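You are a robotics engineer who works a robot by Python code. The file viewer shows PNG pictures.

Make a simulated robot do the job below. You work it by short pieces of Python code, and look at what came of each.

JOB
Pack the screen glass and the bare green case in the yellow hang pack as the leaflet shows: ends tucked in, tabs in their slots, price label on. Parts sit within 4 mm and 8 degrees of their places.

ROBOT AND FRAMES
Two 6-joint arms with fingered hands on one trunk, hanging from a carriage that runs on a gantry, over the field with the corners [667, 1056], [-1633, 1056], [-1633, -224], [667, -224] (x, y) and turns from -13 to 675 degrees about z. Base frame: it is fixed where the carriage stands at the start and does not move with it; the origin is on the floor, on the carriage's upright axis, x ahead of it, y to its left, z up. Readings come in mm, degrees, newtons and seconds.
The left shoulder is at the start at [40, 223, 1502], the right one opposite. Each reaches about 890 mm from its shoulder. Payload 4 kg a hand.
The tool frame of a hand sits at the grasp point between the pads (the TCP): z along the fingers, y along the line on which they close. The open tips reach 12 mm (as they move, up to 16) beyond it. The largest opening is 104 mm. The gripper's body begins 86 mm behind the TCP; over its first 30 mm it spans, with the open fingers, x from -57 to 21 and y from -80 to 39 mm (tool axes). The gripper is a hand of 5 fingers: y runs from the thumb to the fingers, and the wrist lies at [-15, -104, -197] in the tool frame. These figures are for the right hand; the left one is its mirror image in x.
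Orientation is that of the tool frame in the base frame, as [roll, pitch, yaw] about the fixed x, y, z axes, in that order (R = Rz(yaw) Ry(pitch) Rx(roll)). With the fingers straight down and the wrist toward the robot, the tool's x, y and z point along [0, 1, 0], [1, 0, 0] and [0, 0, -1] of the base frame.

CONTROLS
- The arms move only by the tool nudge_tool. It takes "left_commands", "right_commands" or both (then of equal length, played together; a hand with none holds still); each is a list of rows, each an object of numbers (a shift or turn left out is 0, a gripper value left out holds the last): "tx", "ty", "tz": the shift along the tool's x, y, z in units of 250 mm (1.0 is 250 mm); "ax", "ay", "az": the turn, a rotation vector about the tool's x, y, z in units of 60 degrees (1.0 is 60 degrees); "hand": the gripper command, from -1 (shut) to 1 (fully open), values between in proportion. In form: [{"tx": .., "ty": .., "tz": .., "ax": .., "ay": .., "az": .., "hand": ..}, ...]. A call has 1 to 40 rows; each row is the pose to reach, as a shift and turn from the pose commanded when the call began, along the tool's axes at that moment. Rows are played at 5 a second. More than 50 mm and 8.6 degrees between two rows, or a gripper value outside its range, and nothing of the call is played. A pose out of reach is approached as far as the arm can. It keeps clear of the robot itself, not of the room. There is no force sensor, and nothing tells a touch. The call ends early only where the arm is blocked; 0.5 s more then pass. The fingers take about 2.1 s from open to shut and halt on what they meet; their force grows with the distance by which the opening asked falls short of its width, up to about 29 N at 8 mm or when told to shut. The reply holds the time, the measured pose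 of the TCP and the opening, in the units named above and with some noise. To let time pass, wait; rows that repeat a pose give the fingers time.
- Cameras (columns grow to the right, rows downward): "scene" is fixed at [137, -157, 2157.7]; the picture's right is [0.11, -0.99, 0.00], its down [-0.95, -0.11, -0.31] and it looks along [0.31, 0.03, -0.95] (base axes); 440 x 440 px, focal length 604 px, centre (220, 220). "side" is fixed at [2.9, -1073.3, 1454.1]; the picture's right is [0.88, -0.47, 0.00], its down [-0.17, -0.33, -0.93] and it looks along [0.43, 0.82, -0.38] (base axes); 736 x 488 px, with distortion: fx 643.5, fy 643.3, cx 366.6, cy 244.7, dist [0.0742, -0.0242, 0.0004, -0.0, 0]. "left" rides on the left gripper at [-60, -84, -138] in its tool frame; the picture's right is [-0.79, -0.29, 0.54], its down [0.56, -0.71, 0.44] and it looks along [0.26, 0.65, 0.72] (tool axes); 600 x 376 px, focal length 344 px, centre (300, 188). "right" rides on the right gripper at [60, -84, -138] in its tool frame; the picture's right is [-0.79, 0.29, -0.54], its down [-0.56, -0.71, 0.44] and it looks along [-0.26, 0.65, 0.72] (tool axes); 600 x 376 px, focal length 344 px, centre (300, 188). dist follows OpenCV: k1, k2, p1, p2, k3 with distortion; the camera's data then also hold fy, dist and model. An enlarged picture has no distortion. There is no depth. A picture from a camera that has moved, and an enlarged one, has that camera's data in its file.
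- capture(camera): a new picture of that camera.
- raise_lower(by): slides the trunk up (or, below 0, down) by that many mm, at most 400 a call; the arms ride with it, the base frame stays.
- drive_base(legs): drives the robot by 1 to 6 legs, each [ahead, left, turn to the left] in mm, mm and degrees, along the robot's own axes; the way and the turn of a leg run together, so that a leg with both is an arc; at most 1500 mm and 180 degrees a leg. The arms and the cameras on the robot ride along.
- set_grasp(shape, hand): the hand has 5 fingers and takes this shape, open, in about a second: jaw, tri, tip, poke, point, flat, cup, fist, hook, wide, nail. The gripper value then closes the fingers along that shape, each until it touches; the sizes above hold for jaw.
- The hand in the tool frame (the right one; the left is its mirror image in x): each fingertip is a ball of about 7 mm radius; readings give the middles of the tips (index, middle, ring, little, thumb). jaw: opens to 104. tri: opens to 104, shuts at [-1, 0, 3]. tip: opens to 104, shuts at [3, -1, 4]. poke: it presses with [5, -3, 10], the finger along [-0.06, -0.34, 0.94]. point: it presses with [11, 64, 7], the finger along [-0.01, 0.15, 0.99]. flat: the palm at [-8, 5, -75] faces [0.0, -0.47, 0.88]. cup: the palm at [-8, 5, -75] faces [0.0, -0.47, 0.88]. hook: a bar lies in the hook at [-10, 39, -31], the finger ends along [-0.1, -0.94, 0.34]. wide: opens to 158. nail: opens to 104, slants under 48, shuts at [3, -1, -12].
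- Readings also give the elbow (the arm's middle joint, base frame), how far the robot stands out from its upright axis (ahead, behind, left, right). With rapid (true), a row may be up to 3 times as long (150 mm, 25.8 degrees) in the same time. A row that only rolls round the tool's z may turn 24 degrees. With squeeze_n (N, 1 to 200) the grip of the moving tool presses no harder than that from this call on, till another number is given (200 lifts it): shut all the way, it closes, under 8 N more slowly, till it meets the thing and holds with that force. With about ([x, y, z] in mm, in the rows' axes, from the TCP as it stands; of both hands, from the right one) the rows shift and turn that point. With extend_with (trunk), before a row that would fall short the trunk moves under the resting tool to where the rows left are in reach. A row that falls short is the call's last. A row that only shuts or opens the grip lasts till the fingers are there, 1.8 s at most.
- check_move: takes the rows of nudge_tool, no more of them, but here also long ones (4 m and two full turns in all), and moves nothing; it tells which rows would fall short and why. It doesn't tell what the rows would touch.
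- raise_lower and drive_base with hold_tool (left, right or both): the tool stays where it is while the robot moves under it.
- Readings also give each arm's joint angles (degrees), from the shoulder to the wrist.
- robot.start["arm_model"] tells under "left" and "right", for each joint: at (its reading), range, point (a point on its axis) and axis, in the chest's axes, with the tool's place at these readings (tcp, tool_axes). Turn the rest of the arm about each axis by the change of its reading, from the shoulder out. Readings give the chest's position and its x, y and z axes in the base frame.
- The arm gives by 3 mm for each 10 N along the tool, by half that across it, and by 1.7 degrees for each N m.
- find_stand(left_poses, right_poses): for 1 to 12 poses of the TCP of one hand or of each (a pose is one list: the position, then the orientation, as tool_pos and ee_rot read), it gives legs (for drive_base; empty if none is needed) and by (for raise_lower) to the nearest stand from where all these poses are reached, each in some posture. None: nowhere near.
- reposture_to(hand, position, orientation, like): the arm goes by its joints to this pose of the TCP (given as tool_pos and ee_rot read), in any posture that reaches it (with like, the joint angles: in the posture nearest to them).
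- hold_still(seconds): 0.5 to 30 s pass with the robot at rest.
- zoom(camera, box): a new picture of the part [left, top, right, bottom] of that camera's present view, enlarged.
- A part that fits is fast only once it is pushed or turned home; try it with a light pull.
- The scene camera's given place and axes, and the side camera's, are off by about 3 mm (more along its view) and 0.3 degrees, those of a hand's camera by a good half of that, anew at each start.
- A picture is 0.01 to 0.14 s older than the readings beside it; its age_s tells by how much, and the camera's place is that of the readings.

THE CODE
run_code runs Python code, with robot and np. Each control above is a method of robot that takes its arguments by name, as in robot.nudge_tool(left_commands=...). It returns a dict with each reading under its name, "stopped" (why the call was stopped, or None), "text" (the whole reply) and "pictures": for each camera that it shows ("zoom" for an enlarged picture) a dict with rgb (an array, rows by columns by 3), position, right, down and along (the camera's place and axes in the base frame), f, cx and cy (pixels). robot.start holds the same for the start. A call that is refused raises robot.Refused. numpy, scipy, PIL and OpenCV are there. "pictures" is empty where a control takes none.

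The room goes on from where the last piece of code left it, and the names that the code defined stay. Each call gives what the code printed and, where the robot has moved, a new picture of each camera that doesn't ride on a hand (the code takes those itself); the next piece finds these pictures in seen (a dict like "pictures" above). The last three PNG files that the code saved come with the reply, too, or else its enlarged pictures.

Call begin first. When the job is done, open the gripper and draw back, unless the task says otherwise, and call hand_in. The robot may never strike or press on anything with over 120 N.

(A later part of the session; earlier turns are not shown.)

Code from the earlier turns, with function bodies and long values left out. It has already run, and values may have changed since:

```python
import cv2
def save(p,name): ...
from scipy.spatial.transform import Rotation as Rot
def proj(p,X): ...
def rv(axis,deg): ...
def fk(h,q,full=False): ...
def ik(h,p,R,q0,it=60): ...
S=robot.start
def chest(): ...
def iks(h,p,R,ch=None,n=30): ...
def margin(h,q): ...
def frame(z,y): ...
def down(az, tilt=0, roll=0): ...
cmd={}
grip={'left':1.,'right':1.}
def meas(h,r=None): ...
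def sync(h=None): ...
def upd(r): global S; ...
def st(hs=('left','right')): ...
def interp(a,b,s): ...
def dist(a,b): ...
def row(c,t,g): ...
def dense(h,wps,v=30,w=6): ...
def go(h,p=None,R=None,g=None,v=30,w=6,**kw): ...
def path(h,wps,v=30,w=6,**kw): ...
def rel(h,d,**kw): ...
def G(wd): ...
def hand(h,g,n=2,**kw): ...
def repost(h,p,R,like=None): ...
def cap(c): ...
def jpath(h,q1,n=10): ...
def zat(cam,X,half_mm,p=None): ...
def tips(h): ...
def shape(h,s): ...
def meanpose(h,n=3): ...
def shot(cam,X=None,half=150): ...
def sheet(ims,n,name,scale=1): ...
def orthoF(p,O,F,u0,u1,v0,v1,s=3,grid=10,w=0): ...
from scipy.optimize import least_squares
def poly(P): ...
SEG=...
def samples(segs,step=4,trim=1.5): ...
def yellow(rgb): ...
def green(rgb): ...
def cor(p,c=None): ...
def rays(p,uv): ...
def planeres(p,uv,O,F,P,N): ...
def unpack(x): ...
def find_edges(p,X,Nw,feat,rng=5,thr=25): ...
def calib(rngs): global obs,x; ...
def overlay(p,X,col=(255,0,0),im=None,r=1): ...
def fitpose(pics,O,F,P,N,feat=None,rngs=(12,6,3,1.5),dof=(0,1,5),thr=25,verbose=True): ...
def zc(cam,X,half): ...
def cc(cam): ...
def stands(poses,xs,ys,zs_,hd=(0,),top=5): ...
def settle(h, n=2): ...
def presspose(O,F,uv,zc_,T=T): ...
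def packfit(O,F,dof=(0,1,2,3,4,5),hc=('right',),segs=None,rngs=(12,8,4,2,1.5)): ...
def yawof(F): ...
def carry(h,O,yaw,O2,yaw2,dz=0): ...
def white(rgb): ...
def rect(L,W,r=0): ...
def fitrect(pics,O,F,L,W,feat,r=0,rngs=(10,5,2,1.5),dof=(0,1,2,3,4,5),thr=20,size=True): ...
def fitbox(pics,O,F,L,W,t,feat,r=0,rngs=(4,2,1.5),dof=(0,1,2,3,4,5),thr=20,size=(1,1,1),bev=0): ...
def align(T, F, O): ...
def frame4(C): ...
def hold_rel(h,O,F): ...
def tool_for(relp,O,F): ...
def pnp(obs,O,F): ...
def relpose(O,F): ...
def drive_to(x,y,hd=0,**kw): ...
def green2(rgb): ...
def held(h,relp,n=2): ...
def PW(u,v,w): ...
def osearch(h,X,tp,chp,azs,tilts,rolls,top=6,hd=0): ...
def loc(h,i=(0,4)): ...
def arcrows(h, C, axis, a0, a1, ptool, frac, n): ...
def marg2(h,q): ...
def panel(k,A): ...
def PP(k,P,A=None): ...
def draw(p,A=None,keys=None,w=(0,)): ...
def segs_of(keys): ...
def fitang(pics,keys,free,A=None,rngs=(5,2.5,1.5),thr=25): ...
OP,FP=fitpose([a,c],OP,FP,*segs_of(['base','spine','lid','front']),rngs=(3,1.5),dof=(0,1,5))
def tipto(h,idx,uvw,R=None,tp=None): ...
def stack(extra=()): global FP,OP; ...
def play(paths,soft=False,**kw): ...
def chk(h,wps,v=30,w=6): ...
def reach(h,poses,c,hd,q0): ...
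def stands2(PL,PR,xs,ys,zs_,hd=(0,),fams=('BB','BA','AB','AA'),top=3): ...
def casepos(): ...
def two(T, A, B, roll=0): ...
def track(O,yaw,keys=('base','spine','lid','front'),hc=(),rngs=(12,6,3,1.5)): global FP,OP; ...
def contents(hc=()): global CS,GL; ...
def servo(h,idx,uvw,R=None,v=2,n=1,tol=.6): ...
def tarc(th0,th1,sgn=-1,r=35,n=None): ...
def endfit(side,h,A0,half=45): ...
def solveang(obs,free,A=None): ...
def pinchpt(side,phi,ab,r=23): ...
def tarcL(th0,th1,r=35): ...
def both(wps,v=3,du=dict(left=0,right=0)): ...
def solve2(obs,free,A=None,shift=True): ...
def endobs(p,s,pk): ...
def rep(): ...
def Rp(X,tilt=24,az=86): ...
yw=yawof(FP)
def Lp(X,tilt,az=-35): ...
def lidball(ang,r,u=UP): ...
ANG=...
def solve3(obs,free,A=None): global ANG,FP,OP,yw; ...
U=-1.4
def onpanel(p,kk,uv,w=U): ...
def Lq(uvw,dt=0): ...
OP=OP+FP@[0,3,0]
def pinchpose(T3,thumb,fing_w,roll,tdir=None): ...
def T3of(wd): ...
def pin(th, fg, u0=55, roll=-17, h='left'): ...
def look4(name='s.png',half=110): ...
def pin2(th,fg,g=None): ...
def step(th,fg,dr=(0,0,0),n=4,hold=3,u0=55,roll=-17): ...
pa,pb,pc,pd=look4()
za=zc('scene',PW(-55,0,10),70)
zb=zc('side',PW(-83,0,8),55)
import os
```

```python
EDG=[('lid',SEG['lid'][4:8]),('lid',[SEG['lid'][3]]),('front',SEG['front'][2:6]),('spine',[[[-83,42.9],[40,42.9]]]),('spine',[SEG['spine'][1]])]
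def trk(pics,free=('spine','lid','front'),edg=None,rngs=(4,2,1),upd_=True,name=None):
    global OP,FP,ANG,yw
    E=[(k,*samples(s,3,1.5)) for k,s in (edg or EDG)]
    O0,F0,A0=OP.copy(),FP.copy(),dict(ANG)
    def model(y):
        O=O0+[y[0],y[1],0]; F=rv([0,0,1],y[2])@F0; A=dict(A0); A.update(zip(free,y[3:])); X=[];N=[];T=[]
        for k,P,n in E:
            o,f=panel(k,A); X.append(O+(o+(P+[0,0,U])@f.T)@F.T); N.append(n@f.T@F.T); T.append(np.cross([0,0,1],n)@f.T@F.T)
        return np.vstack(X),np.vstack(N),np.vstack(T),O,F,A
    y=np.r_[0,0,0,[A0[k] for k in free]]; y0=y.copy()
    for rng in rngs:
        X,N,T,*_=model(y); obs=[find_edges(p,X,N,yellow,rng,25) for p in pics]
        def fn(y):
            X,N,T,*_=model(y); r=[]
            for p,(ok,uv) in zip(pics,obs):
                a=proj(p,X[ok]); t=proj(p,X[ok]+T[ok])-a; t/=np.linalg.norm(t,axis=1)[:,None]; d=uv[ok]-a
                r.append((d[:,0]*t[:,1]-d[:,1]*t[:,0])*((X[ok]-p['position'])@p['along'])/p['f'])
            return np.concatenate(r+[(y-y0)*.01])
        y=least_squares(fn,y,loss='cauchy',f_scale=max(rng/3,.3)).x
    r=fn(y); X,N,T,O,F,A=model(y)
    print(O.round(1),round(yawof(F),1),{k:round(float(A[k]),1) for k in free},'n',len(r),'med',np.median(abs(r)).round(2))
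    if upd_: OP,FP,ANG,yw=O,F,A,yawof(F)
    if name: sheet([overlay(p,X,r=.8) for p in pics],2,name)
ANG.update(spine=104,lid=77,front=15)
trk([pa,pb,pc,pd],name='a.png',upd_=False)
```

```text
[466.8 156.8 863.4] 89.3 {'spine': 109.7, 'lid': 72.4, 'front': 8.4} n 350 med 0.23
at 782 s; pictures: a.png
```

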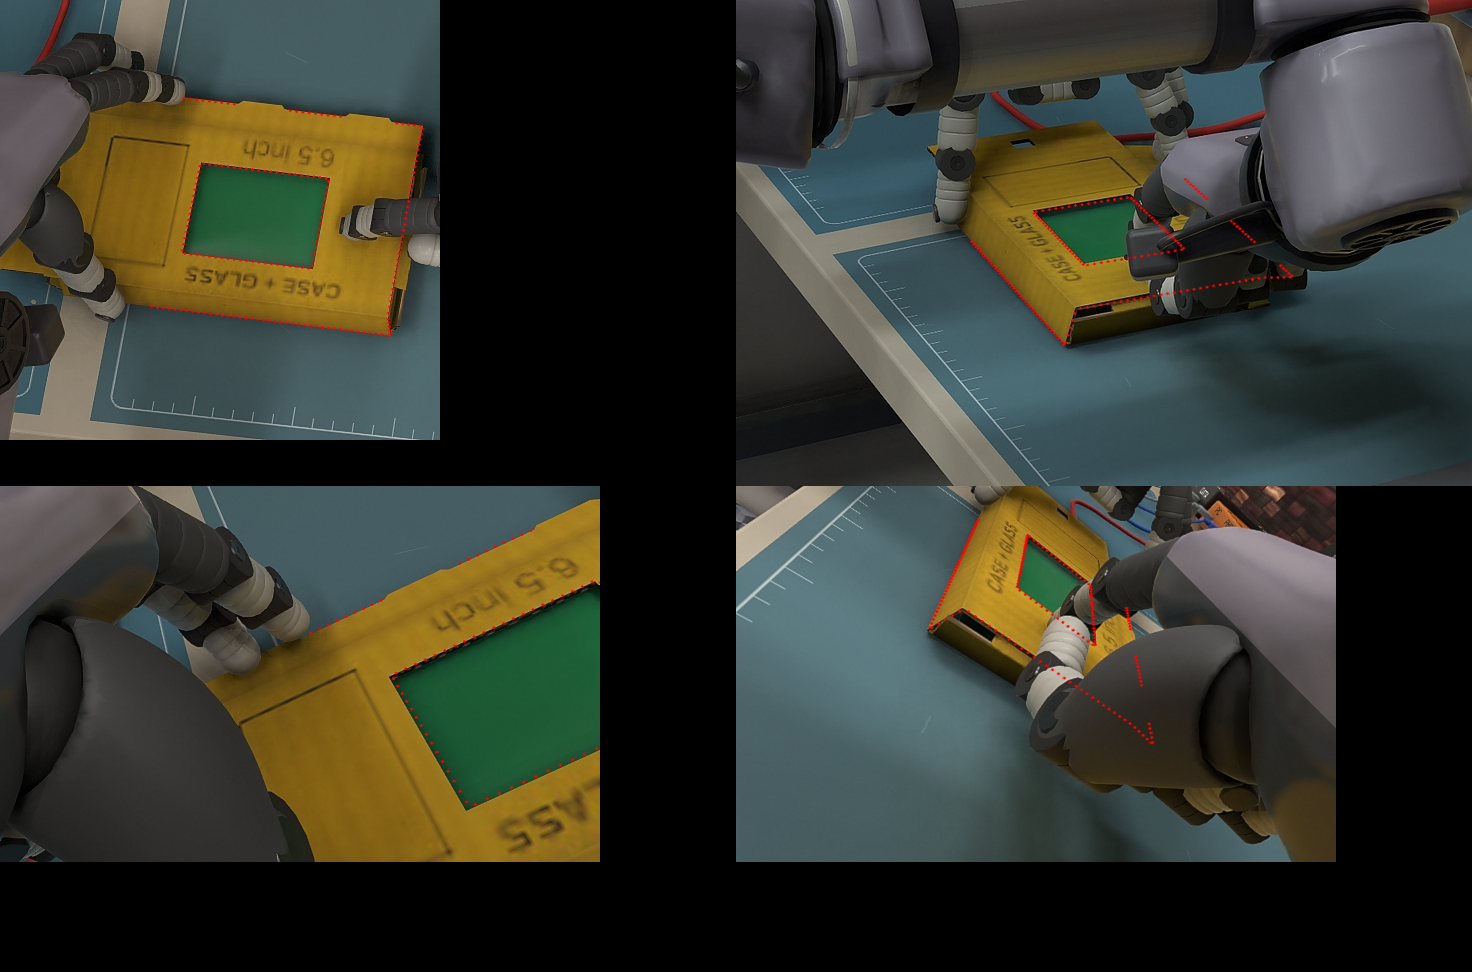

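```python
trk([pa,pb,pc,pd])
def stepg(th,fg,g=None,dr=(0,0,0),n=4,hold=3,u0=55,roll=-17):
    p,R,gg=pin(th,fg,u0,roll); g=gg if g is None else g; c=cmd['left']; r=cmd['right']; d=FP@np.array(dr,float)
    L=[(*interp(c,(p,R),(k+1)/n),g) for k in range(n)]+[(p,R,g)]*hold
    Rr=[(r[0]+d*(k+1)/n,r[1],None) for k in range(n)]+[(r[0]+d,r[1],None)]*hold
    play({'left':L,'right':Rr}); print('wd',round((g+1)*52,1),S['left_grip_width'],loc('left',(0,1,4)).round(1).tolist(),'R',loc('right',(0,)).round(1).tolist(),'err',((meas('left')[0]-p)@FP).round(1))
print(loc('left',(0,1,4)))
stepg((47.3,6),(-61.7,6),grip['left'])
pa,pb,pc,pd=look4(); ANG['front']=22; trk([pa,pb,pc,pd],name='s.png')
```

```text
[466.8 156.8 863.4] 89.3 {'spine': 109.7, 'lid': 72.4, 'front': 8.4} n 350 med 0.23
[[ 45.03 -62.3   20.88]
 [ 63.17 -63.36  14.29]
 [ 57.5   46.72   9.22]]
wd 94.0 91.9 [[45.5, -62.7, 17.9], [64.3, -63.8, 11.4], [54.2, 45.6, 9.1]] R [[-61.4, -5.1, 21.4]] err [-0.5 -1.2  5.1]
[468.9 155.8 863.4] 90.3 {'spine': 109.2, 'lid': 71.6, 'front': 22.3} n 336 med 0.11
at 783 s; pictures: scene, side, s.png
```

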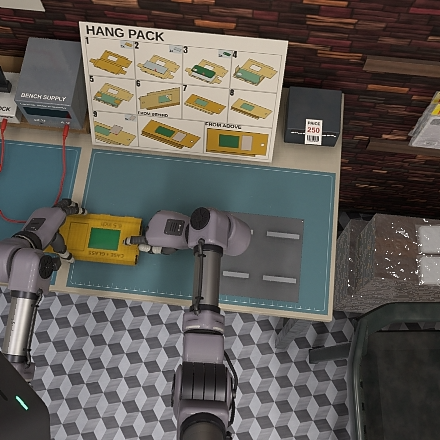

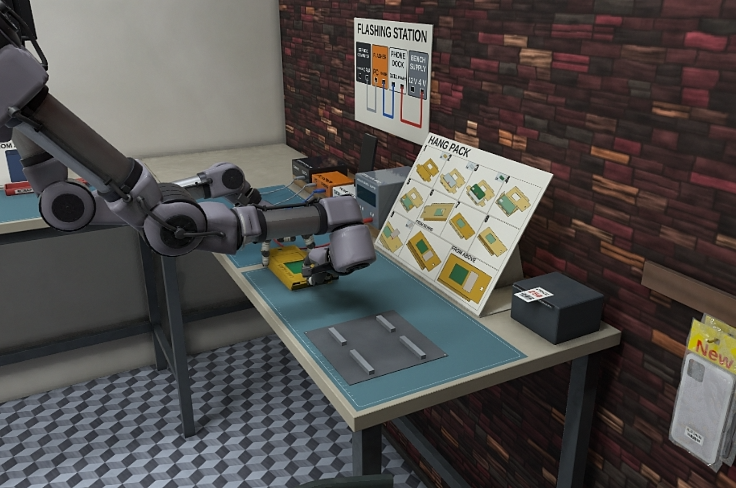

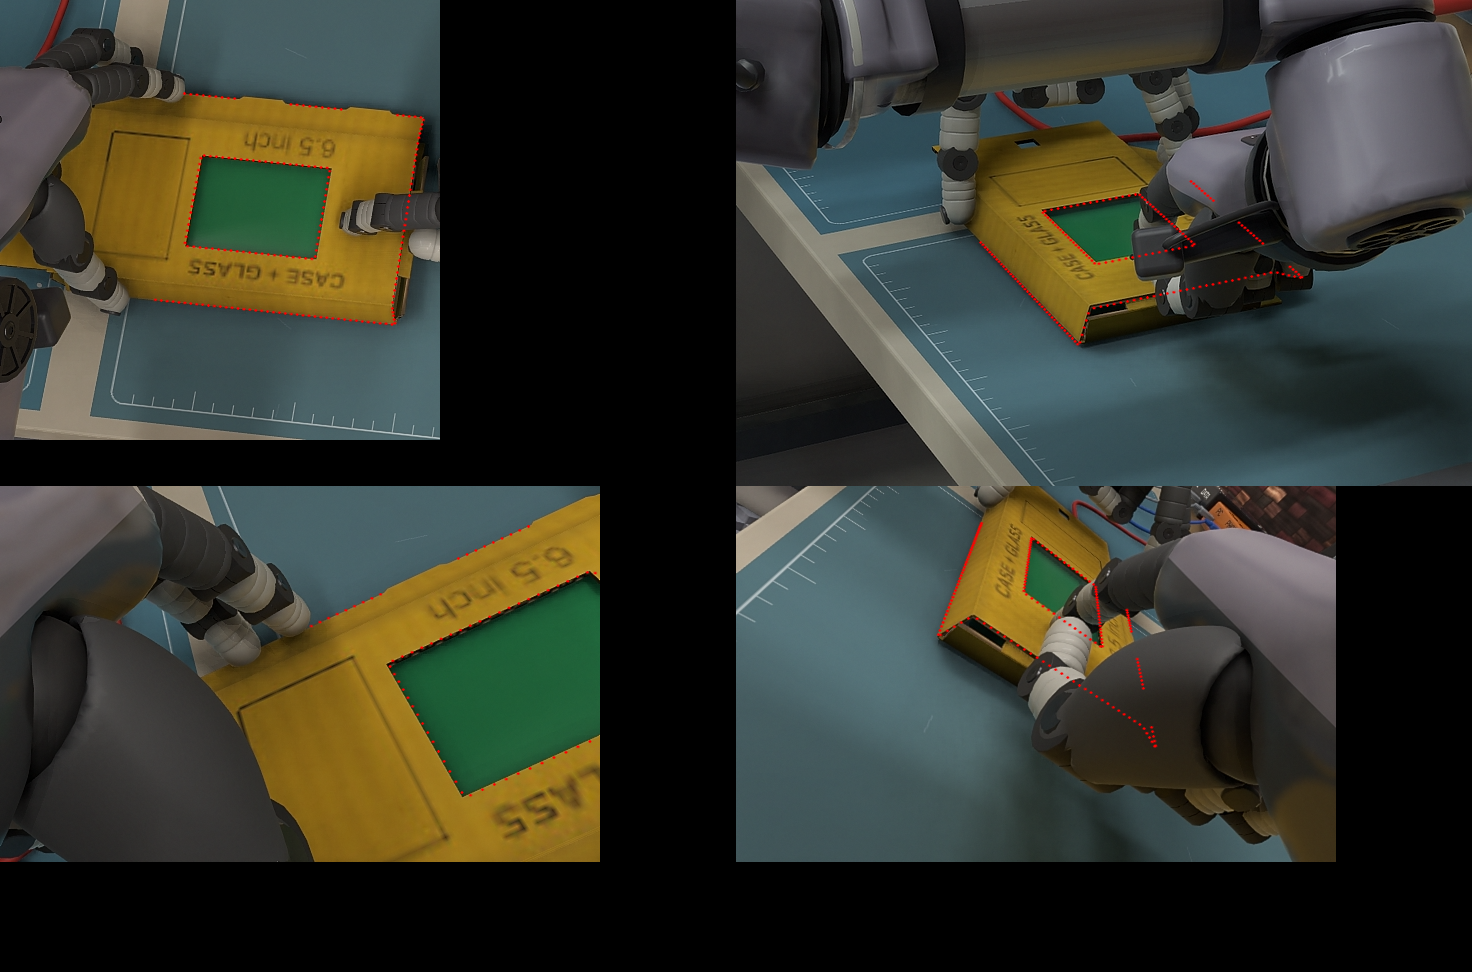

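```python
print(loc('left',(0,1,4)), loc('right',(0,)))
stepg((47.0,7),(-57.5,2.5))
pa,pb,pc,pd=look4(); ANG['front']=35; trk([pa,pb,pc,pd],name='s.png'); print(loc('left',(0,1,4)))
```

```text
[[ 45.31 -61.41  17.93]
 [ 64.07 -62.81  11.36]
 [ 55.91  46.7    9.11]] [[-60.53  -1.96  21.41]]
wd 89.2 92.6 [[44.3, -58.4, 12.3], [63.6, -63.0, 9.1], [54.2, 46.1, 9.9]] R [[-58.8, -0.5, 21.7]] err [-0.9 -2.3  4.4]
[470.2 155.  863.4] 91.0 {'spine': 108.3, 'lid': 72.2, 'front': 36.6} n 334 med 0.16
[[ 44.39 -57.61  12.28]
 [ 63.62 -62.48   9.09]
 [ 55.64  46.75   9.91]]
at 785 s; pictures: scene, side, s.png
```

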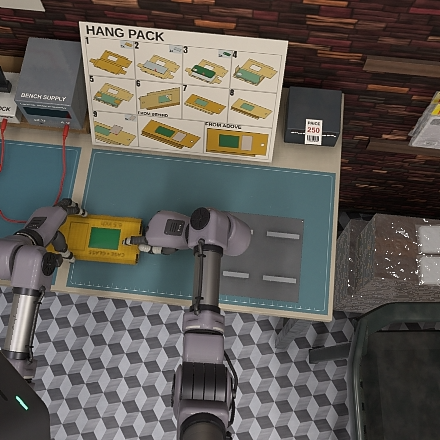

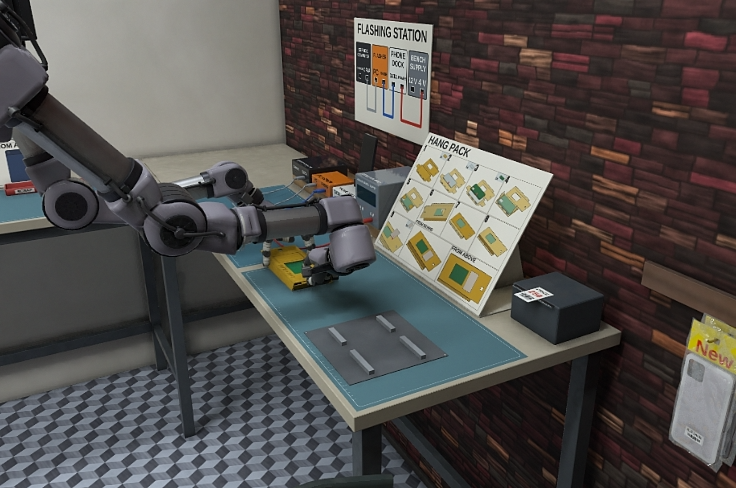

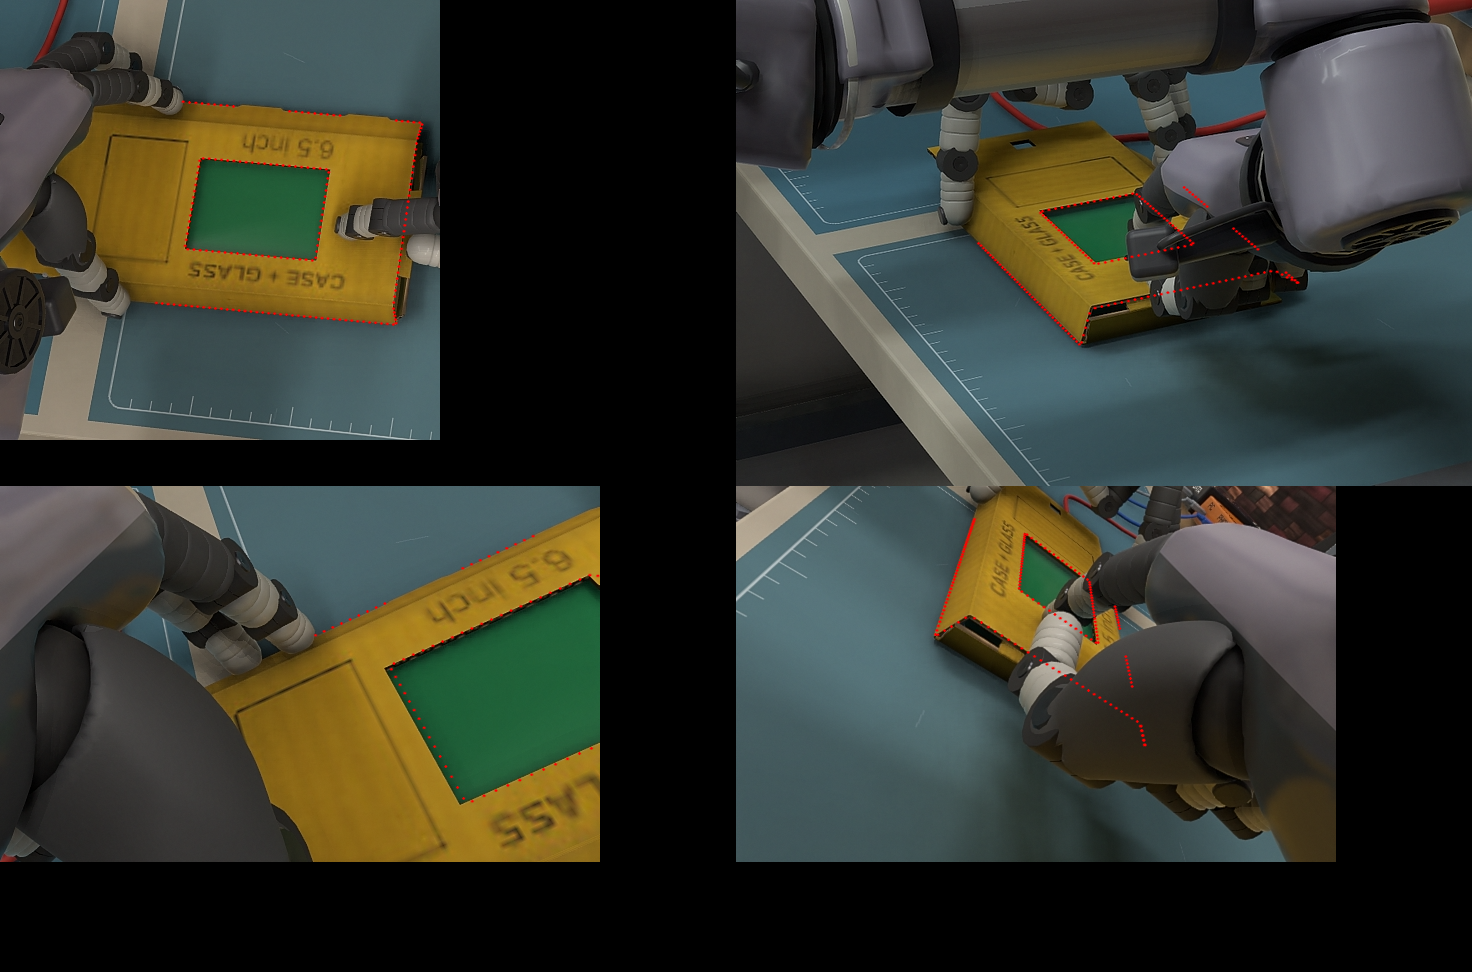

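```python
stepg((48.0,3),(-52.5,2.0))
pa,pb,pc,pd=look4(); ANG['front']=48; trk([pa,pb,pc,pd],name='s.png'); print(loc('left',(0,1,4)))
```

```text
wd 85.2 93.3 [[43.5, -55.9, 13.3], [63.4, -61.1, 9.4], [54.7, 49.3, 7.5]] R [[-60.1, 3.1, 23.6]] err [-1.  -2.5  5.6]
[470.3 154.4 863.4] 91.6 {'spine': 107.4, 'lid': 73.6, 'front': 33.8} n 332 med 0.13
[[ 43.56 -56.29  13.32]
 [ 63.48 -61.61   9.4 ]
 [ 55.75  48.88   7.46]]
at 787 s; pictures: scene, side, s.png
```

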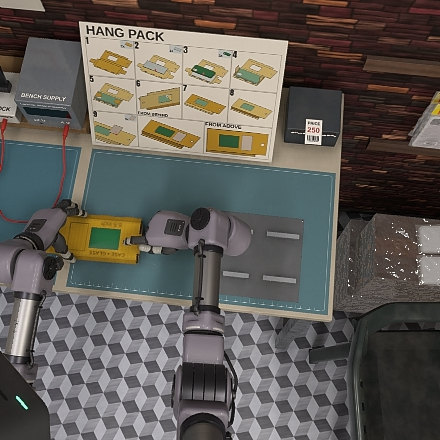

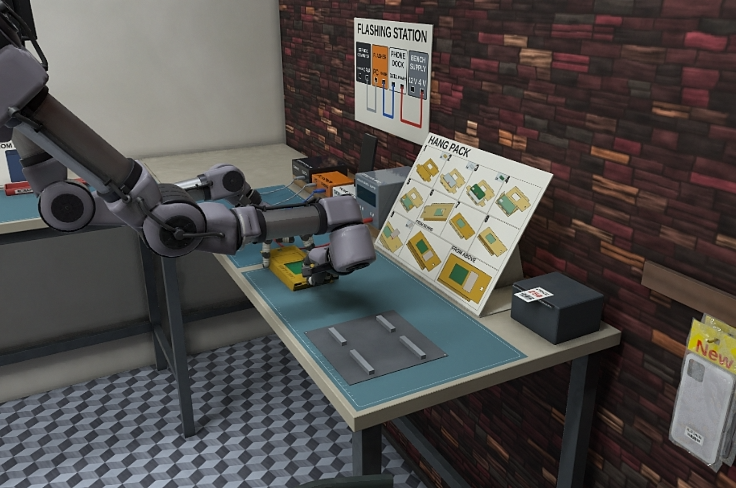

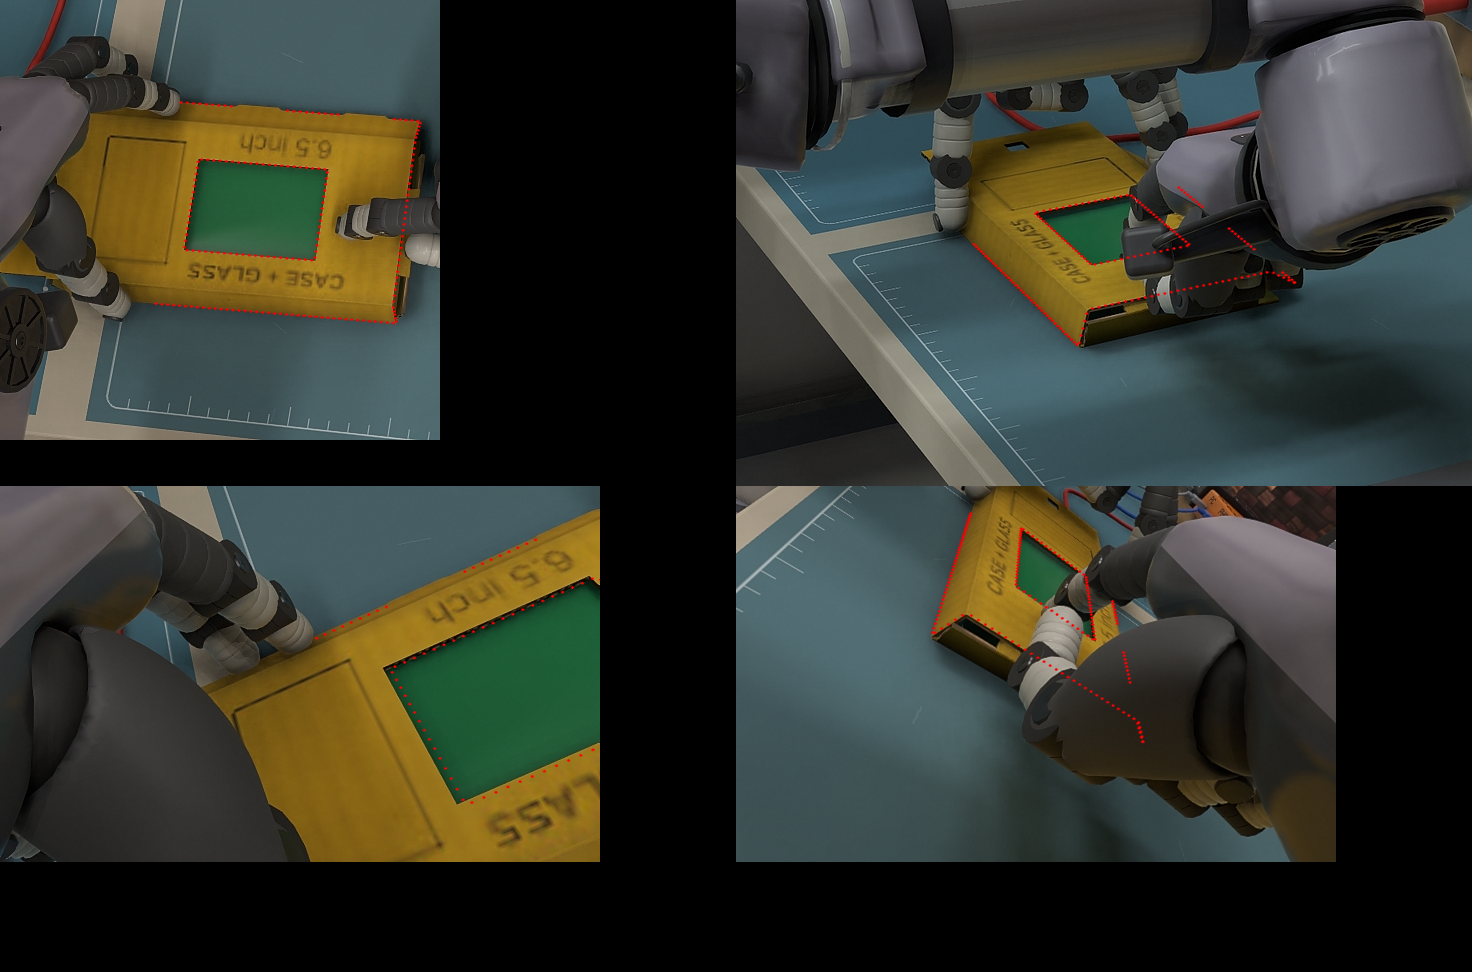

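```python
def give(h,n=3):
    p,R=meanpose(h,n); e=(p-cmd[h][0])@FP; r=np.degrees(Rot.from_matrix(R@cmd[h][1].T).as_rotvec())@FP
    print(h,'give uvw',e.round(1),'rot uvw',r.round(2),'tips',((np.array(S[h+'_fingertips'])@R.T+p-OP)@FP)[[0,1,4]].round(1).tolist(),'w',S[h+'_grip_width'])
give('left'); give('right'); print(S['left_fingertips'],S['chest position'])
za=zc('scene',PW(55,-50,10),35); zb=zc('left',PW(55,-55,8),28); zd=zc('side',PW(55,45,8),30)
sheet([za['rgb'],zb['rgb'],zd['rgb']],2,'s.png')
```

```text
left give uvw [-1.  -2.5  5.5] rot uvw [-0.7   0.11 -0.27] tips [[43.6, -56.3, 13.2], [63.5, -61.6, 9.3], [55.8, 48.2, 7.3]] w 93.3
right give uvw [1.  0.7 3.4] rot uvw [-0.13 -0.19  0.06] tips [[-59.4, 3.9, 23.4], [-146.3, -6.7, 53.8], [-97.3, 15.1, 37.7]] w 96.0
[[-10.6, 50.9, 5.0], [9.7, 55.9, 3.1], [26.4, -6.1, -57.5], [41.3, -9.4, -65.1], [0.8, -53.8, 2.6]] [-78.5, 67.4, 1391.3]
at 790 s; pictures: scene, side, s.png
```

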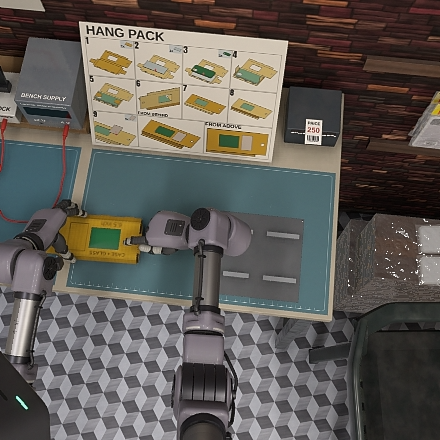

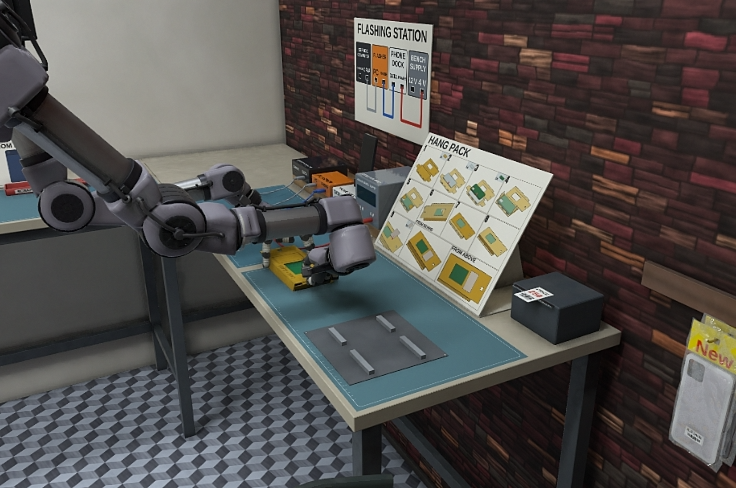

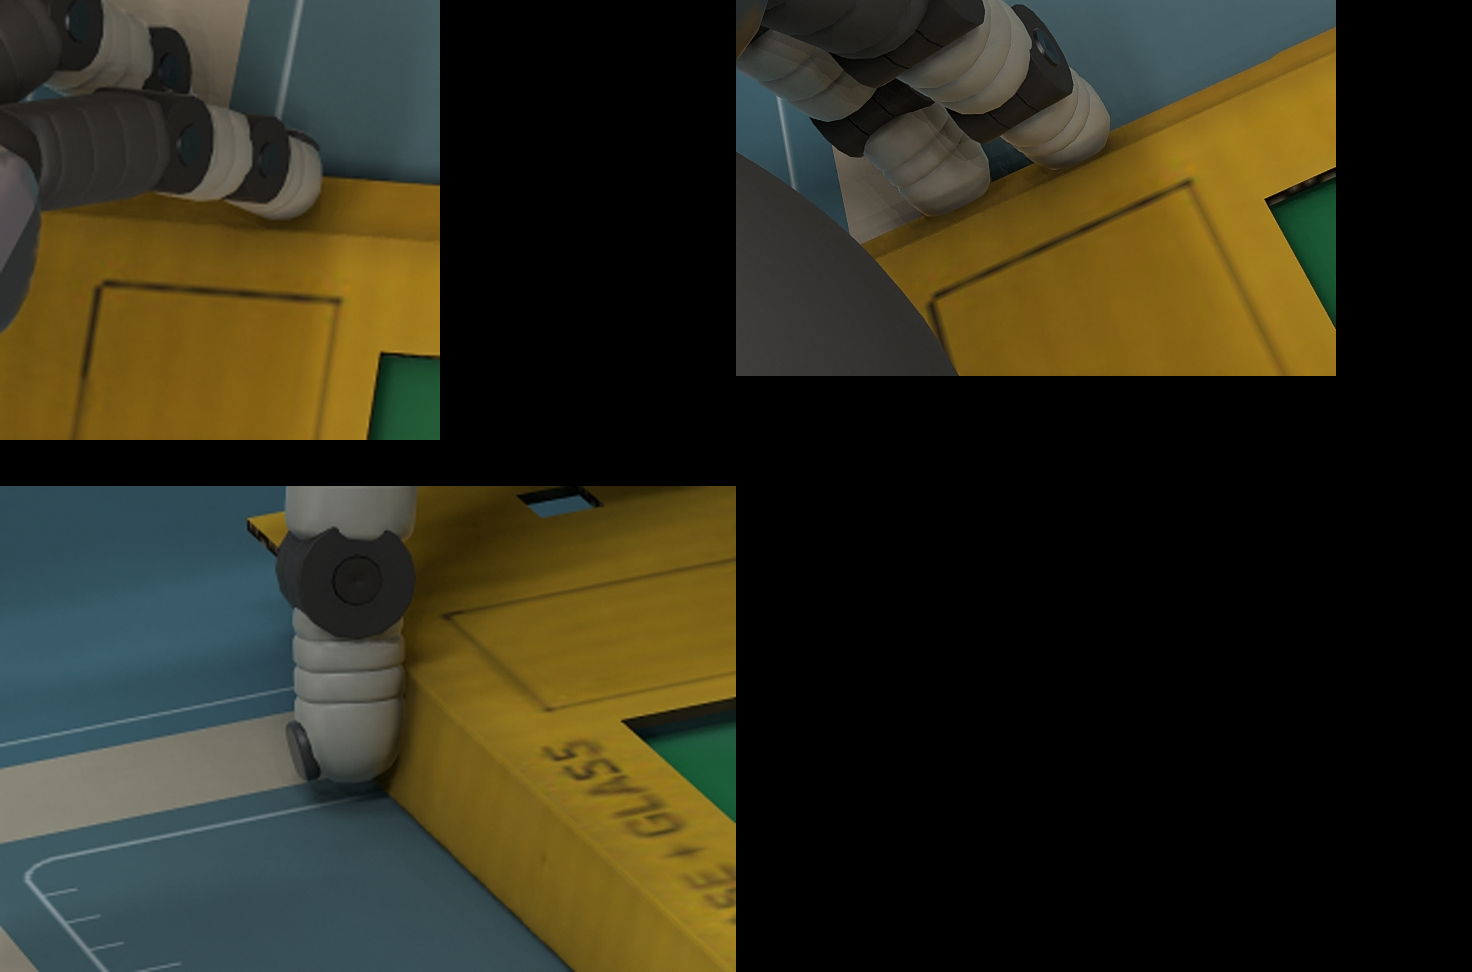

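```python
print(S['right_fingertips'],grip)
stepg((48.0,4),(-52.0,-4.0),grip['left'],n=5)
give('left',2)
pa,pb,pc,pd=look4(); ANG['front']=45; trk([pa,pb,pd],name='s.png'); print(loc('left',(0,1,4)))
```

```text
[[11.9, 62.8, -1.3], [-10.0, -8.2, -56.6], [-25.7, -9.9, -61.5], [-42.1, -10.7, -67.2], [18.0, 30.2, -27.1]] {'left': 0.6388374187391932, 'right': 1}
wd 85.2 92.5 [[44.4, -57.2, 9.0], [64.7, -60.2, 4.4], [55.6, 47.9, 8.4]] R [[-59.3, 3.9, 23.4]] err [ 0.1 -3.9  6.5]
left give uvw [ 0.1 -4.   6.5] rot uvw [-1.54 -0.19 -0.37] tips [[44.4, -57.4, 8.9], [64.8, -60.3, 4.3], [55.5, 47.8, 8.5]] w 92.5
[471.4 154.3 863.4] 91.8 {'spine': 104.9, 'lid': 75.7, 'front': 42.0} n 285 med 0.19
[[ 44.34 -56.37   8.85]
 [ 64.71 -59.38   4.35]
 [ 55.82  48.71   8.53]]
at 793 s; pictures: scene, side, s.png
```

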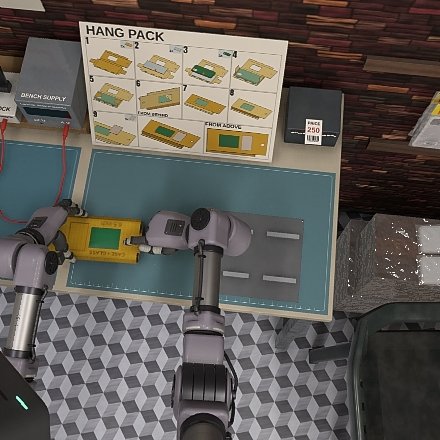

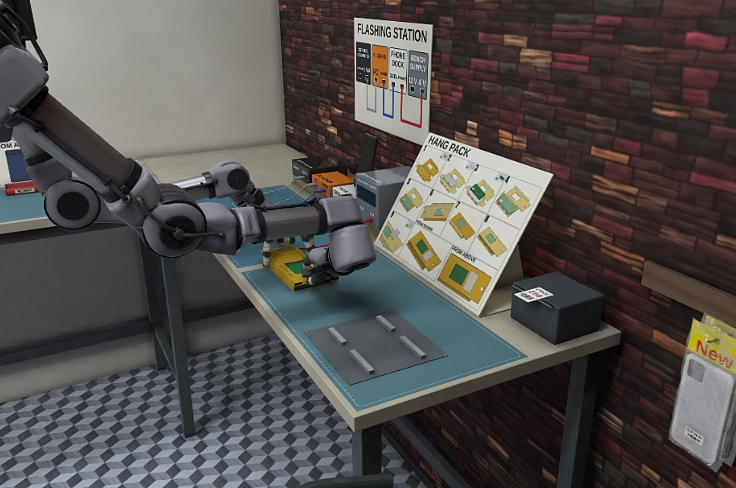

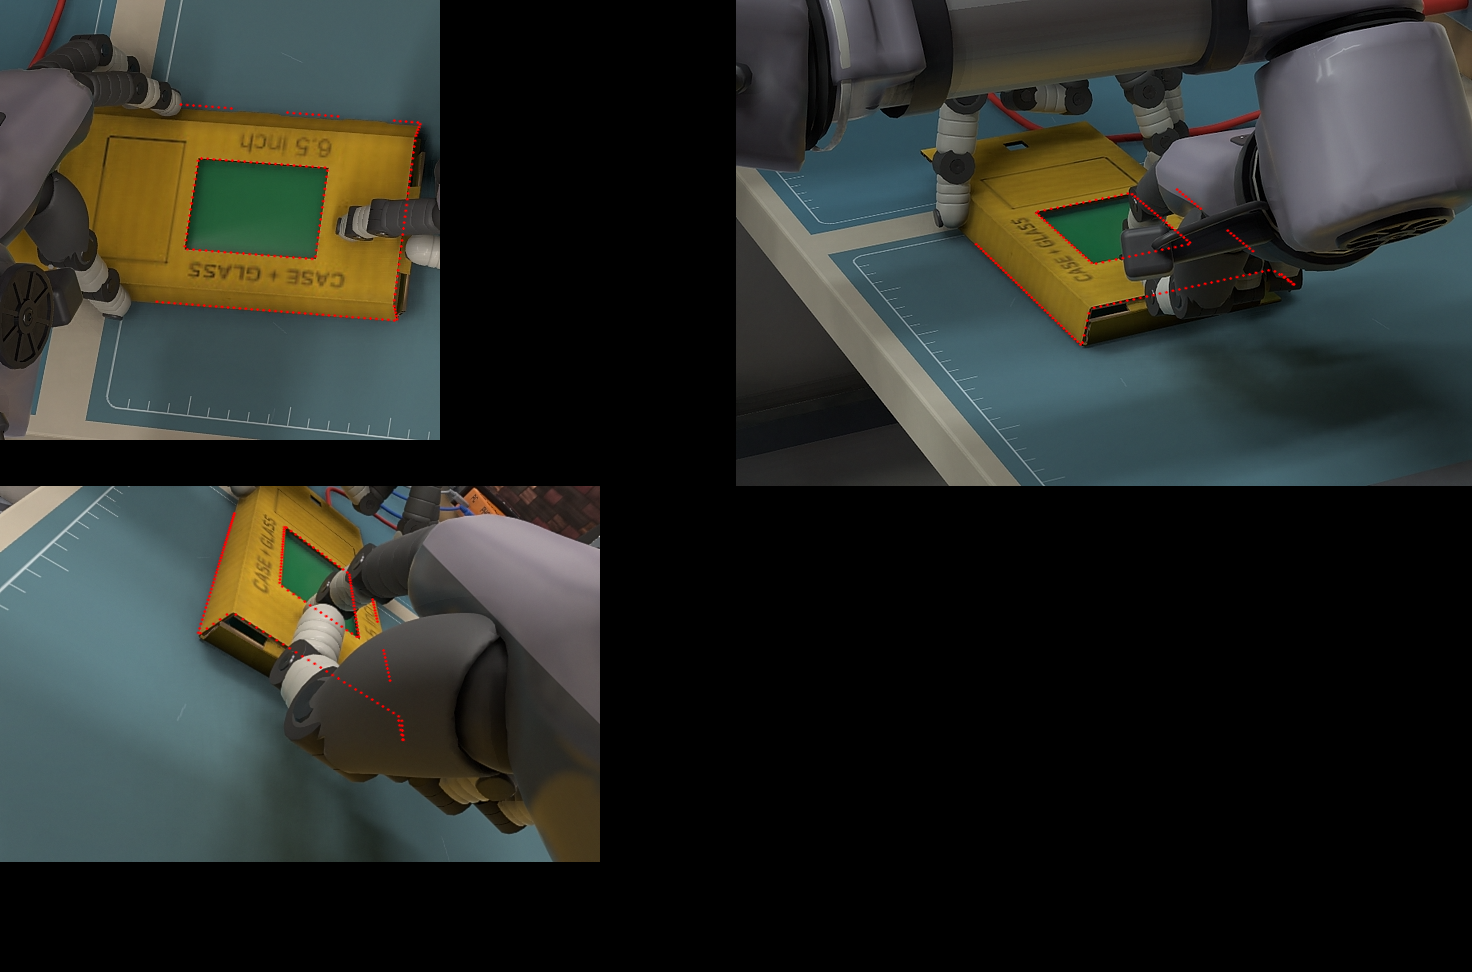

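```python
def stepw(th,fg,wd,**kw): stepg(th,fg,G(wd),**kw)
stepw((48.0,4),(-52.0,1.5),76,dr=(0,0,2),n=5,hold=4)
give('left',2); give('right',1)
pa,pb,pc,pd=look4(); ANG['front']=60; trk([pa,pb,pd],name='s.png'); print(loc('left',(0,1,4)))
save(pc,'c.png')
```

```text
wd 76.0 92.9 [[43.5, -55.7, 11.3], [64.0, -60.1, 7.1], [55.1, 48.8, 7.9]] R [[-59.9, 4.7, 25.2]] err [-0.7 -2.5  4.5]
left give uvw [-0.7 -2.5  4.5] rot uvw [-0.21 -0.   -0.52] tips [[43.5, -55.7, 11.3], [64.0, -60.1, 7.1], [55.1, 48.8, 7.9]] w 92.9
right give uvw [0.4 0.2 3.1] rot uvw [-0.13 -0.18 -0.04] tips [[-59.9, 4.7, 25.1], [-146.8, -5.5, 55.5], [-97.7, 16.0, 39.4]] w 96.0
[470.5 154.1 863.4] 92.3 {'spine': 107.6, 'lid': 73.4, 'front': 568.9} n 268 med 0.1
[[ 43.21 -57.08  11.31]
 [ 63.71 -61.68   7.11]
 [ 55.14  47.55   7.71]]
at 796 s; pictures: scene, side, s.png, c.png
```

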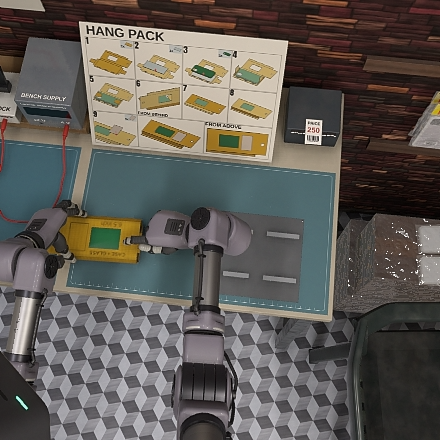

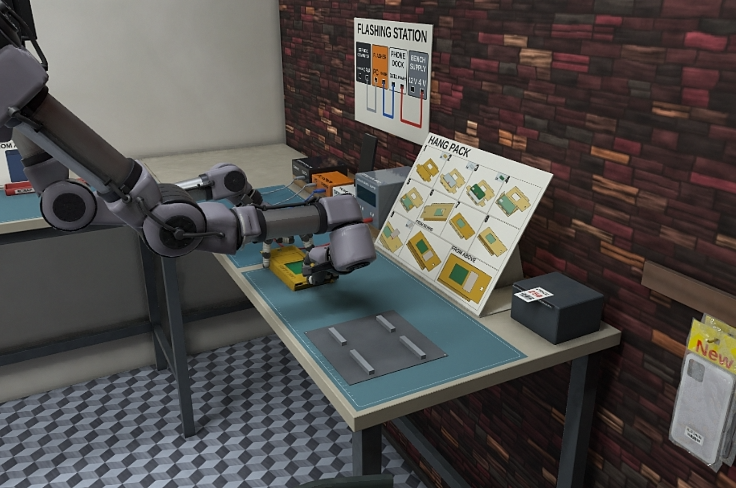

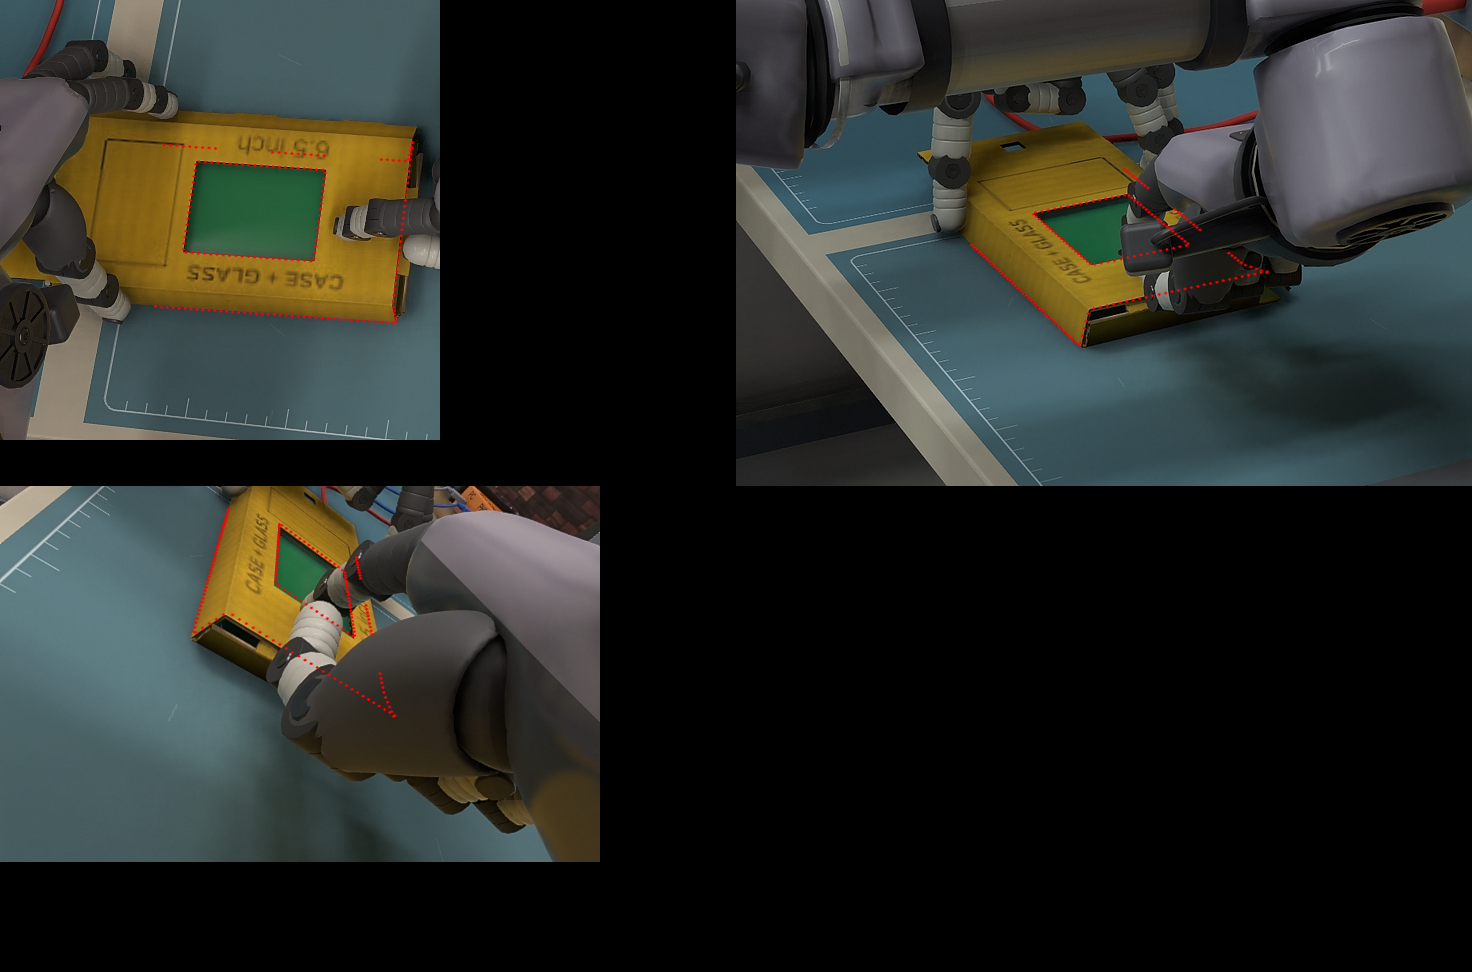

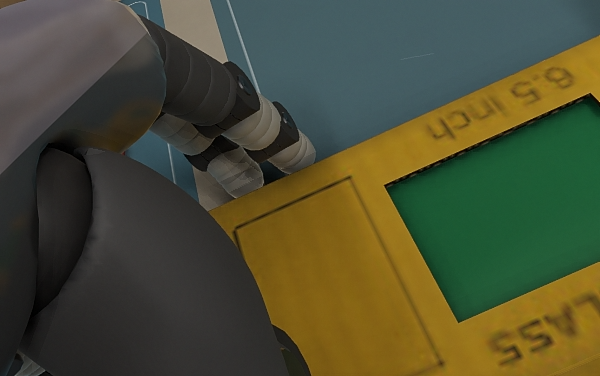

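```python
ANG['front']=50
qL=np.array(S['left_joint angles']); qR=np.array(S['right_joint angles'])
for cx in (-78,-50):
  for cy in (30,15,0,-15):
    out=[]
    for u0,roll in ((55,0),(55,-4),(62,0),(30,0)):
        P=[pin((52,8),(-61,22),u0,roll)[:2],pin((48,5),(-50,3),u0,roll)[:2]]
        out.append(round(float(reach('left',P,np.array([cx,cy,1393.]),0,qL)[0]),1))
    o2=[]
    for u,t,az in ((-62,18,86),(-72,18,86),(-72,26,86),(-72,26,76),(-72,30,80)):
        m=reach('right',[Rp(PW(u,0,20),t,az)],np.array([cx,cy,1393.]),0,qR); o2.append(round(float(m[0]),1))
    print(cx,cy,out,'R',o2,m[1].round(0))
p,R=Rp(PW(-72,0,21),26,86); print(((np.array(S['right_fingertips'])@R.T+p-OP)@FP).round(0))
```

```text
-78 30 [-3.5, -1.7, -2.5, -6.9] R [1.3, 2.3, -99.0, 4.1, 6.0] [ 36.  -5.   0.  39.  66. -74. -99.]
-78 15 [-1.3, 0.5, -0.3, -4.9] R [-0.0, 0.9, -99.0, 2.6, 4.6] [ 37.  -6.   0.  38.  65. -73. -99.]
-78 0 [0.9, 2.8, 1.9, -2.7] R [-1.4, -0.5, -99.0, 1.1, 3.3] [  37.   -8.    0.   37.   64.  -71. -100.]
-78 -15 [3.1, 5.1, 4.1, -0.6] R [-2.6, -1.8, -99.0, -0.4, 1.9] [  38.   -9.    0.   35.   64.  -70. -100.]
-50 30 [-4.7, -2.8, -3.7, -8.4] R [0.4, 1.4, 4.5, 3.4, 5.4] [ 27.  -6.   0.  55.  63. -77. -93.]
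-50 15 [-2.4, -0.4, -1.3, -6.2] R [-1.2, -0.1, 3.0, 1.8, 3.8] [ 27.  -7.   0.  54.  62. -76. -93.]
-50 0 [-0.0, 2.1, 1.1, -3.9] R [-2.6, -1.6, 1.6, 0.1, 2.3] [ 27.  -9.   0.  53.  61. -75. -93.]
-50 -15 [2.4, 4.6, 3.5, -1.6] R [-4.1, -3.1, 0.2, -1.5, 0.8] [ 28. -10.   0.  52.  60. -74. -93.]
[[ -73.    1.   23.]
 [-163.  -14.   41.]
 [-167.  -30.   45.]
 [-172.  -46.   50.]
 [-113.   10.   32.]]
at 796 s; pictures: none, as the robot has not moved
```

```python
wp=[(cmd['right'][0]+[0,0,4],None),Rp(PW(-71,0,26),28,77),Rp(PW(-71,0,18.3),28,77)]
print(chk('right',wp))
path('right',wp[:2],v=4,w=3); path('right',wp[2:],v=2); hand('right',1,2); give('right',1)
p,R,g=pin((53,7),(-66,8)); play({'left':[(*interp(cmd['left'],(p,R),(k+1)/4),1) for k in range(4)]+[(p,R,1)]*3})
give('left',1)
path('left',[pin((55,30),(-64,45))[:2]],v=5)
pa,pb,pc,pd=look4(); ANG['front']=20; trk([pa,pb,pc,pd],name='s.png'); give('right',1)
```

```text
right margin 3.4 end q [ 31.  -3.   0.  50.  64. -76. -93.]
True
right give uvw [-1.6  0.7  0.2] rot uvw [-0.14 -0.17 -0.35] tips [[-73.8, 1.9, 20.3], [-165.1, 1.1, 35.5], [-112.2, 17.3, 27.6]] w 96.0
left give uvw [-0.6 -1.2 -1.3] rot uvw [-0.14 -0.1  -0.27] tips [[44.1, -64.6, 12.9], [63.6, -69.5, 7.8], [55.0, 50.6, 5.9]] w 97.0
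FELL SHORT ["left hand out of reach, approached as far as the arm can: row 7 (row 7: the arm would meet the robot's body; short by 4.0 mm and 1.0 degrees)"]
Traceback (most recent call last):
  File "code137", line 7, in <module>
    path('left',[pin((55,30),(-64,45))[:2]],v=5)
    ~~~~^^^^^^^^^^^^^^^^^^^^^^^^^^^^^^^^^^^^^^^^
  File "code6", line 101, in path
    def path(h,wps,v=30,w=6,**kw): return play({h:dense(h,wps,v,w)},**kw)
                                          ~~~~^^^^^^^^^^^^^^^^^^^^^^^^^^^
  File "code61", line 5, in play
    if not ok and not soft: raise RuntimeError('move fell short')
                            ^^^^^^^^^^^^^^^^^^^^^^^^^^^^^^^^^^^^^
RuntimeError: move fell short
at 804 s; pictures: scene, side
```

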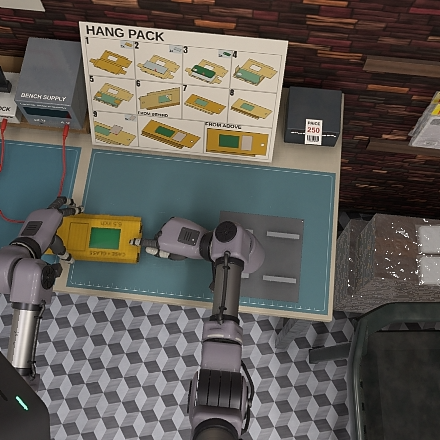

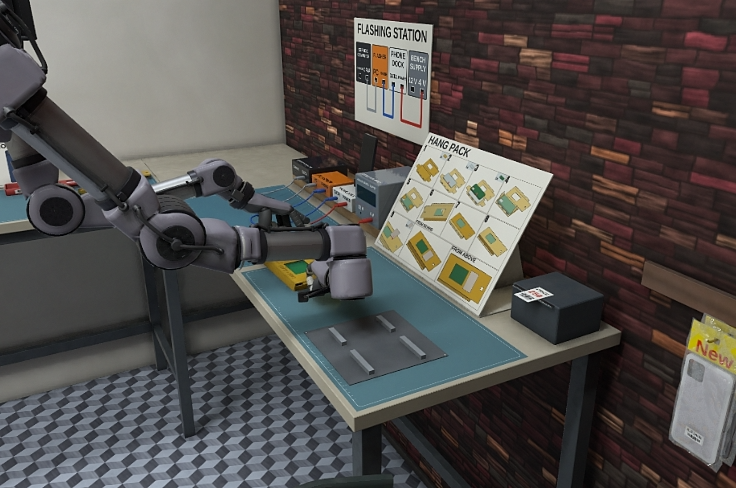

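```python
st(); give('left',1); give('right',1)
pa,pb,pc,pd=look4(); ANG['front']=20; trk([pa,pb,pc,pd],name='s.png')
```

```text
left t 804.1 p [474.5 210.8 901.7] rpy [171.4  16.7  90.1] w 96.8 err [0. 0. 0.] [0. 0. 0.] q [  6. -12.   0.  94.   3. -54.   4.]
right t 804.1 p [472.7  25.2 854.7] rpy [151.6  -0.1 169.1] w 0.0 err [-0.83 -0.68  2.01] [ 0.41  0.02 -0.25] q [ 31.  -3.   0.  50.  64. -76. -93.]
left give uvw [ 0.1 -0.  -0.1] rot uvw [ 0. -0. -0.] tips [[46.3, -60.1, 45.0], [65.0, -67.4, 41.2], [55.7, 52.3, 27.9]] w 96.8
right give uvw [-0.7  0.9  2. ] rot uvw [ 0.01 -0.41 -0.25] tips [[-72.7, 1.3, 21.1], [-164.5, 1.1, 37.2], [-111.6, 17.4, 29.5]] w 0.0
[469.8 154.1 863.4] 92.9 {'spine': 108.9, 'lid': 70.8, 'front': 31.0} n 311 med 0.14
at 807 s; pictures: scene, side, s.png
```

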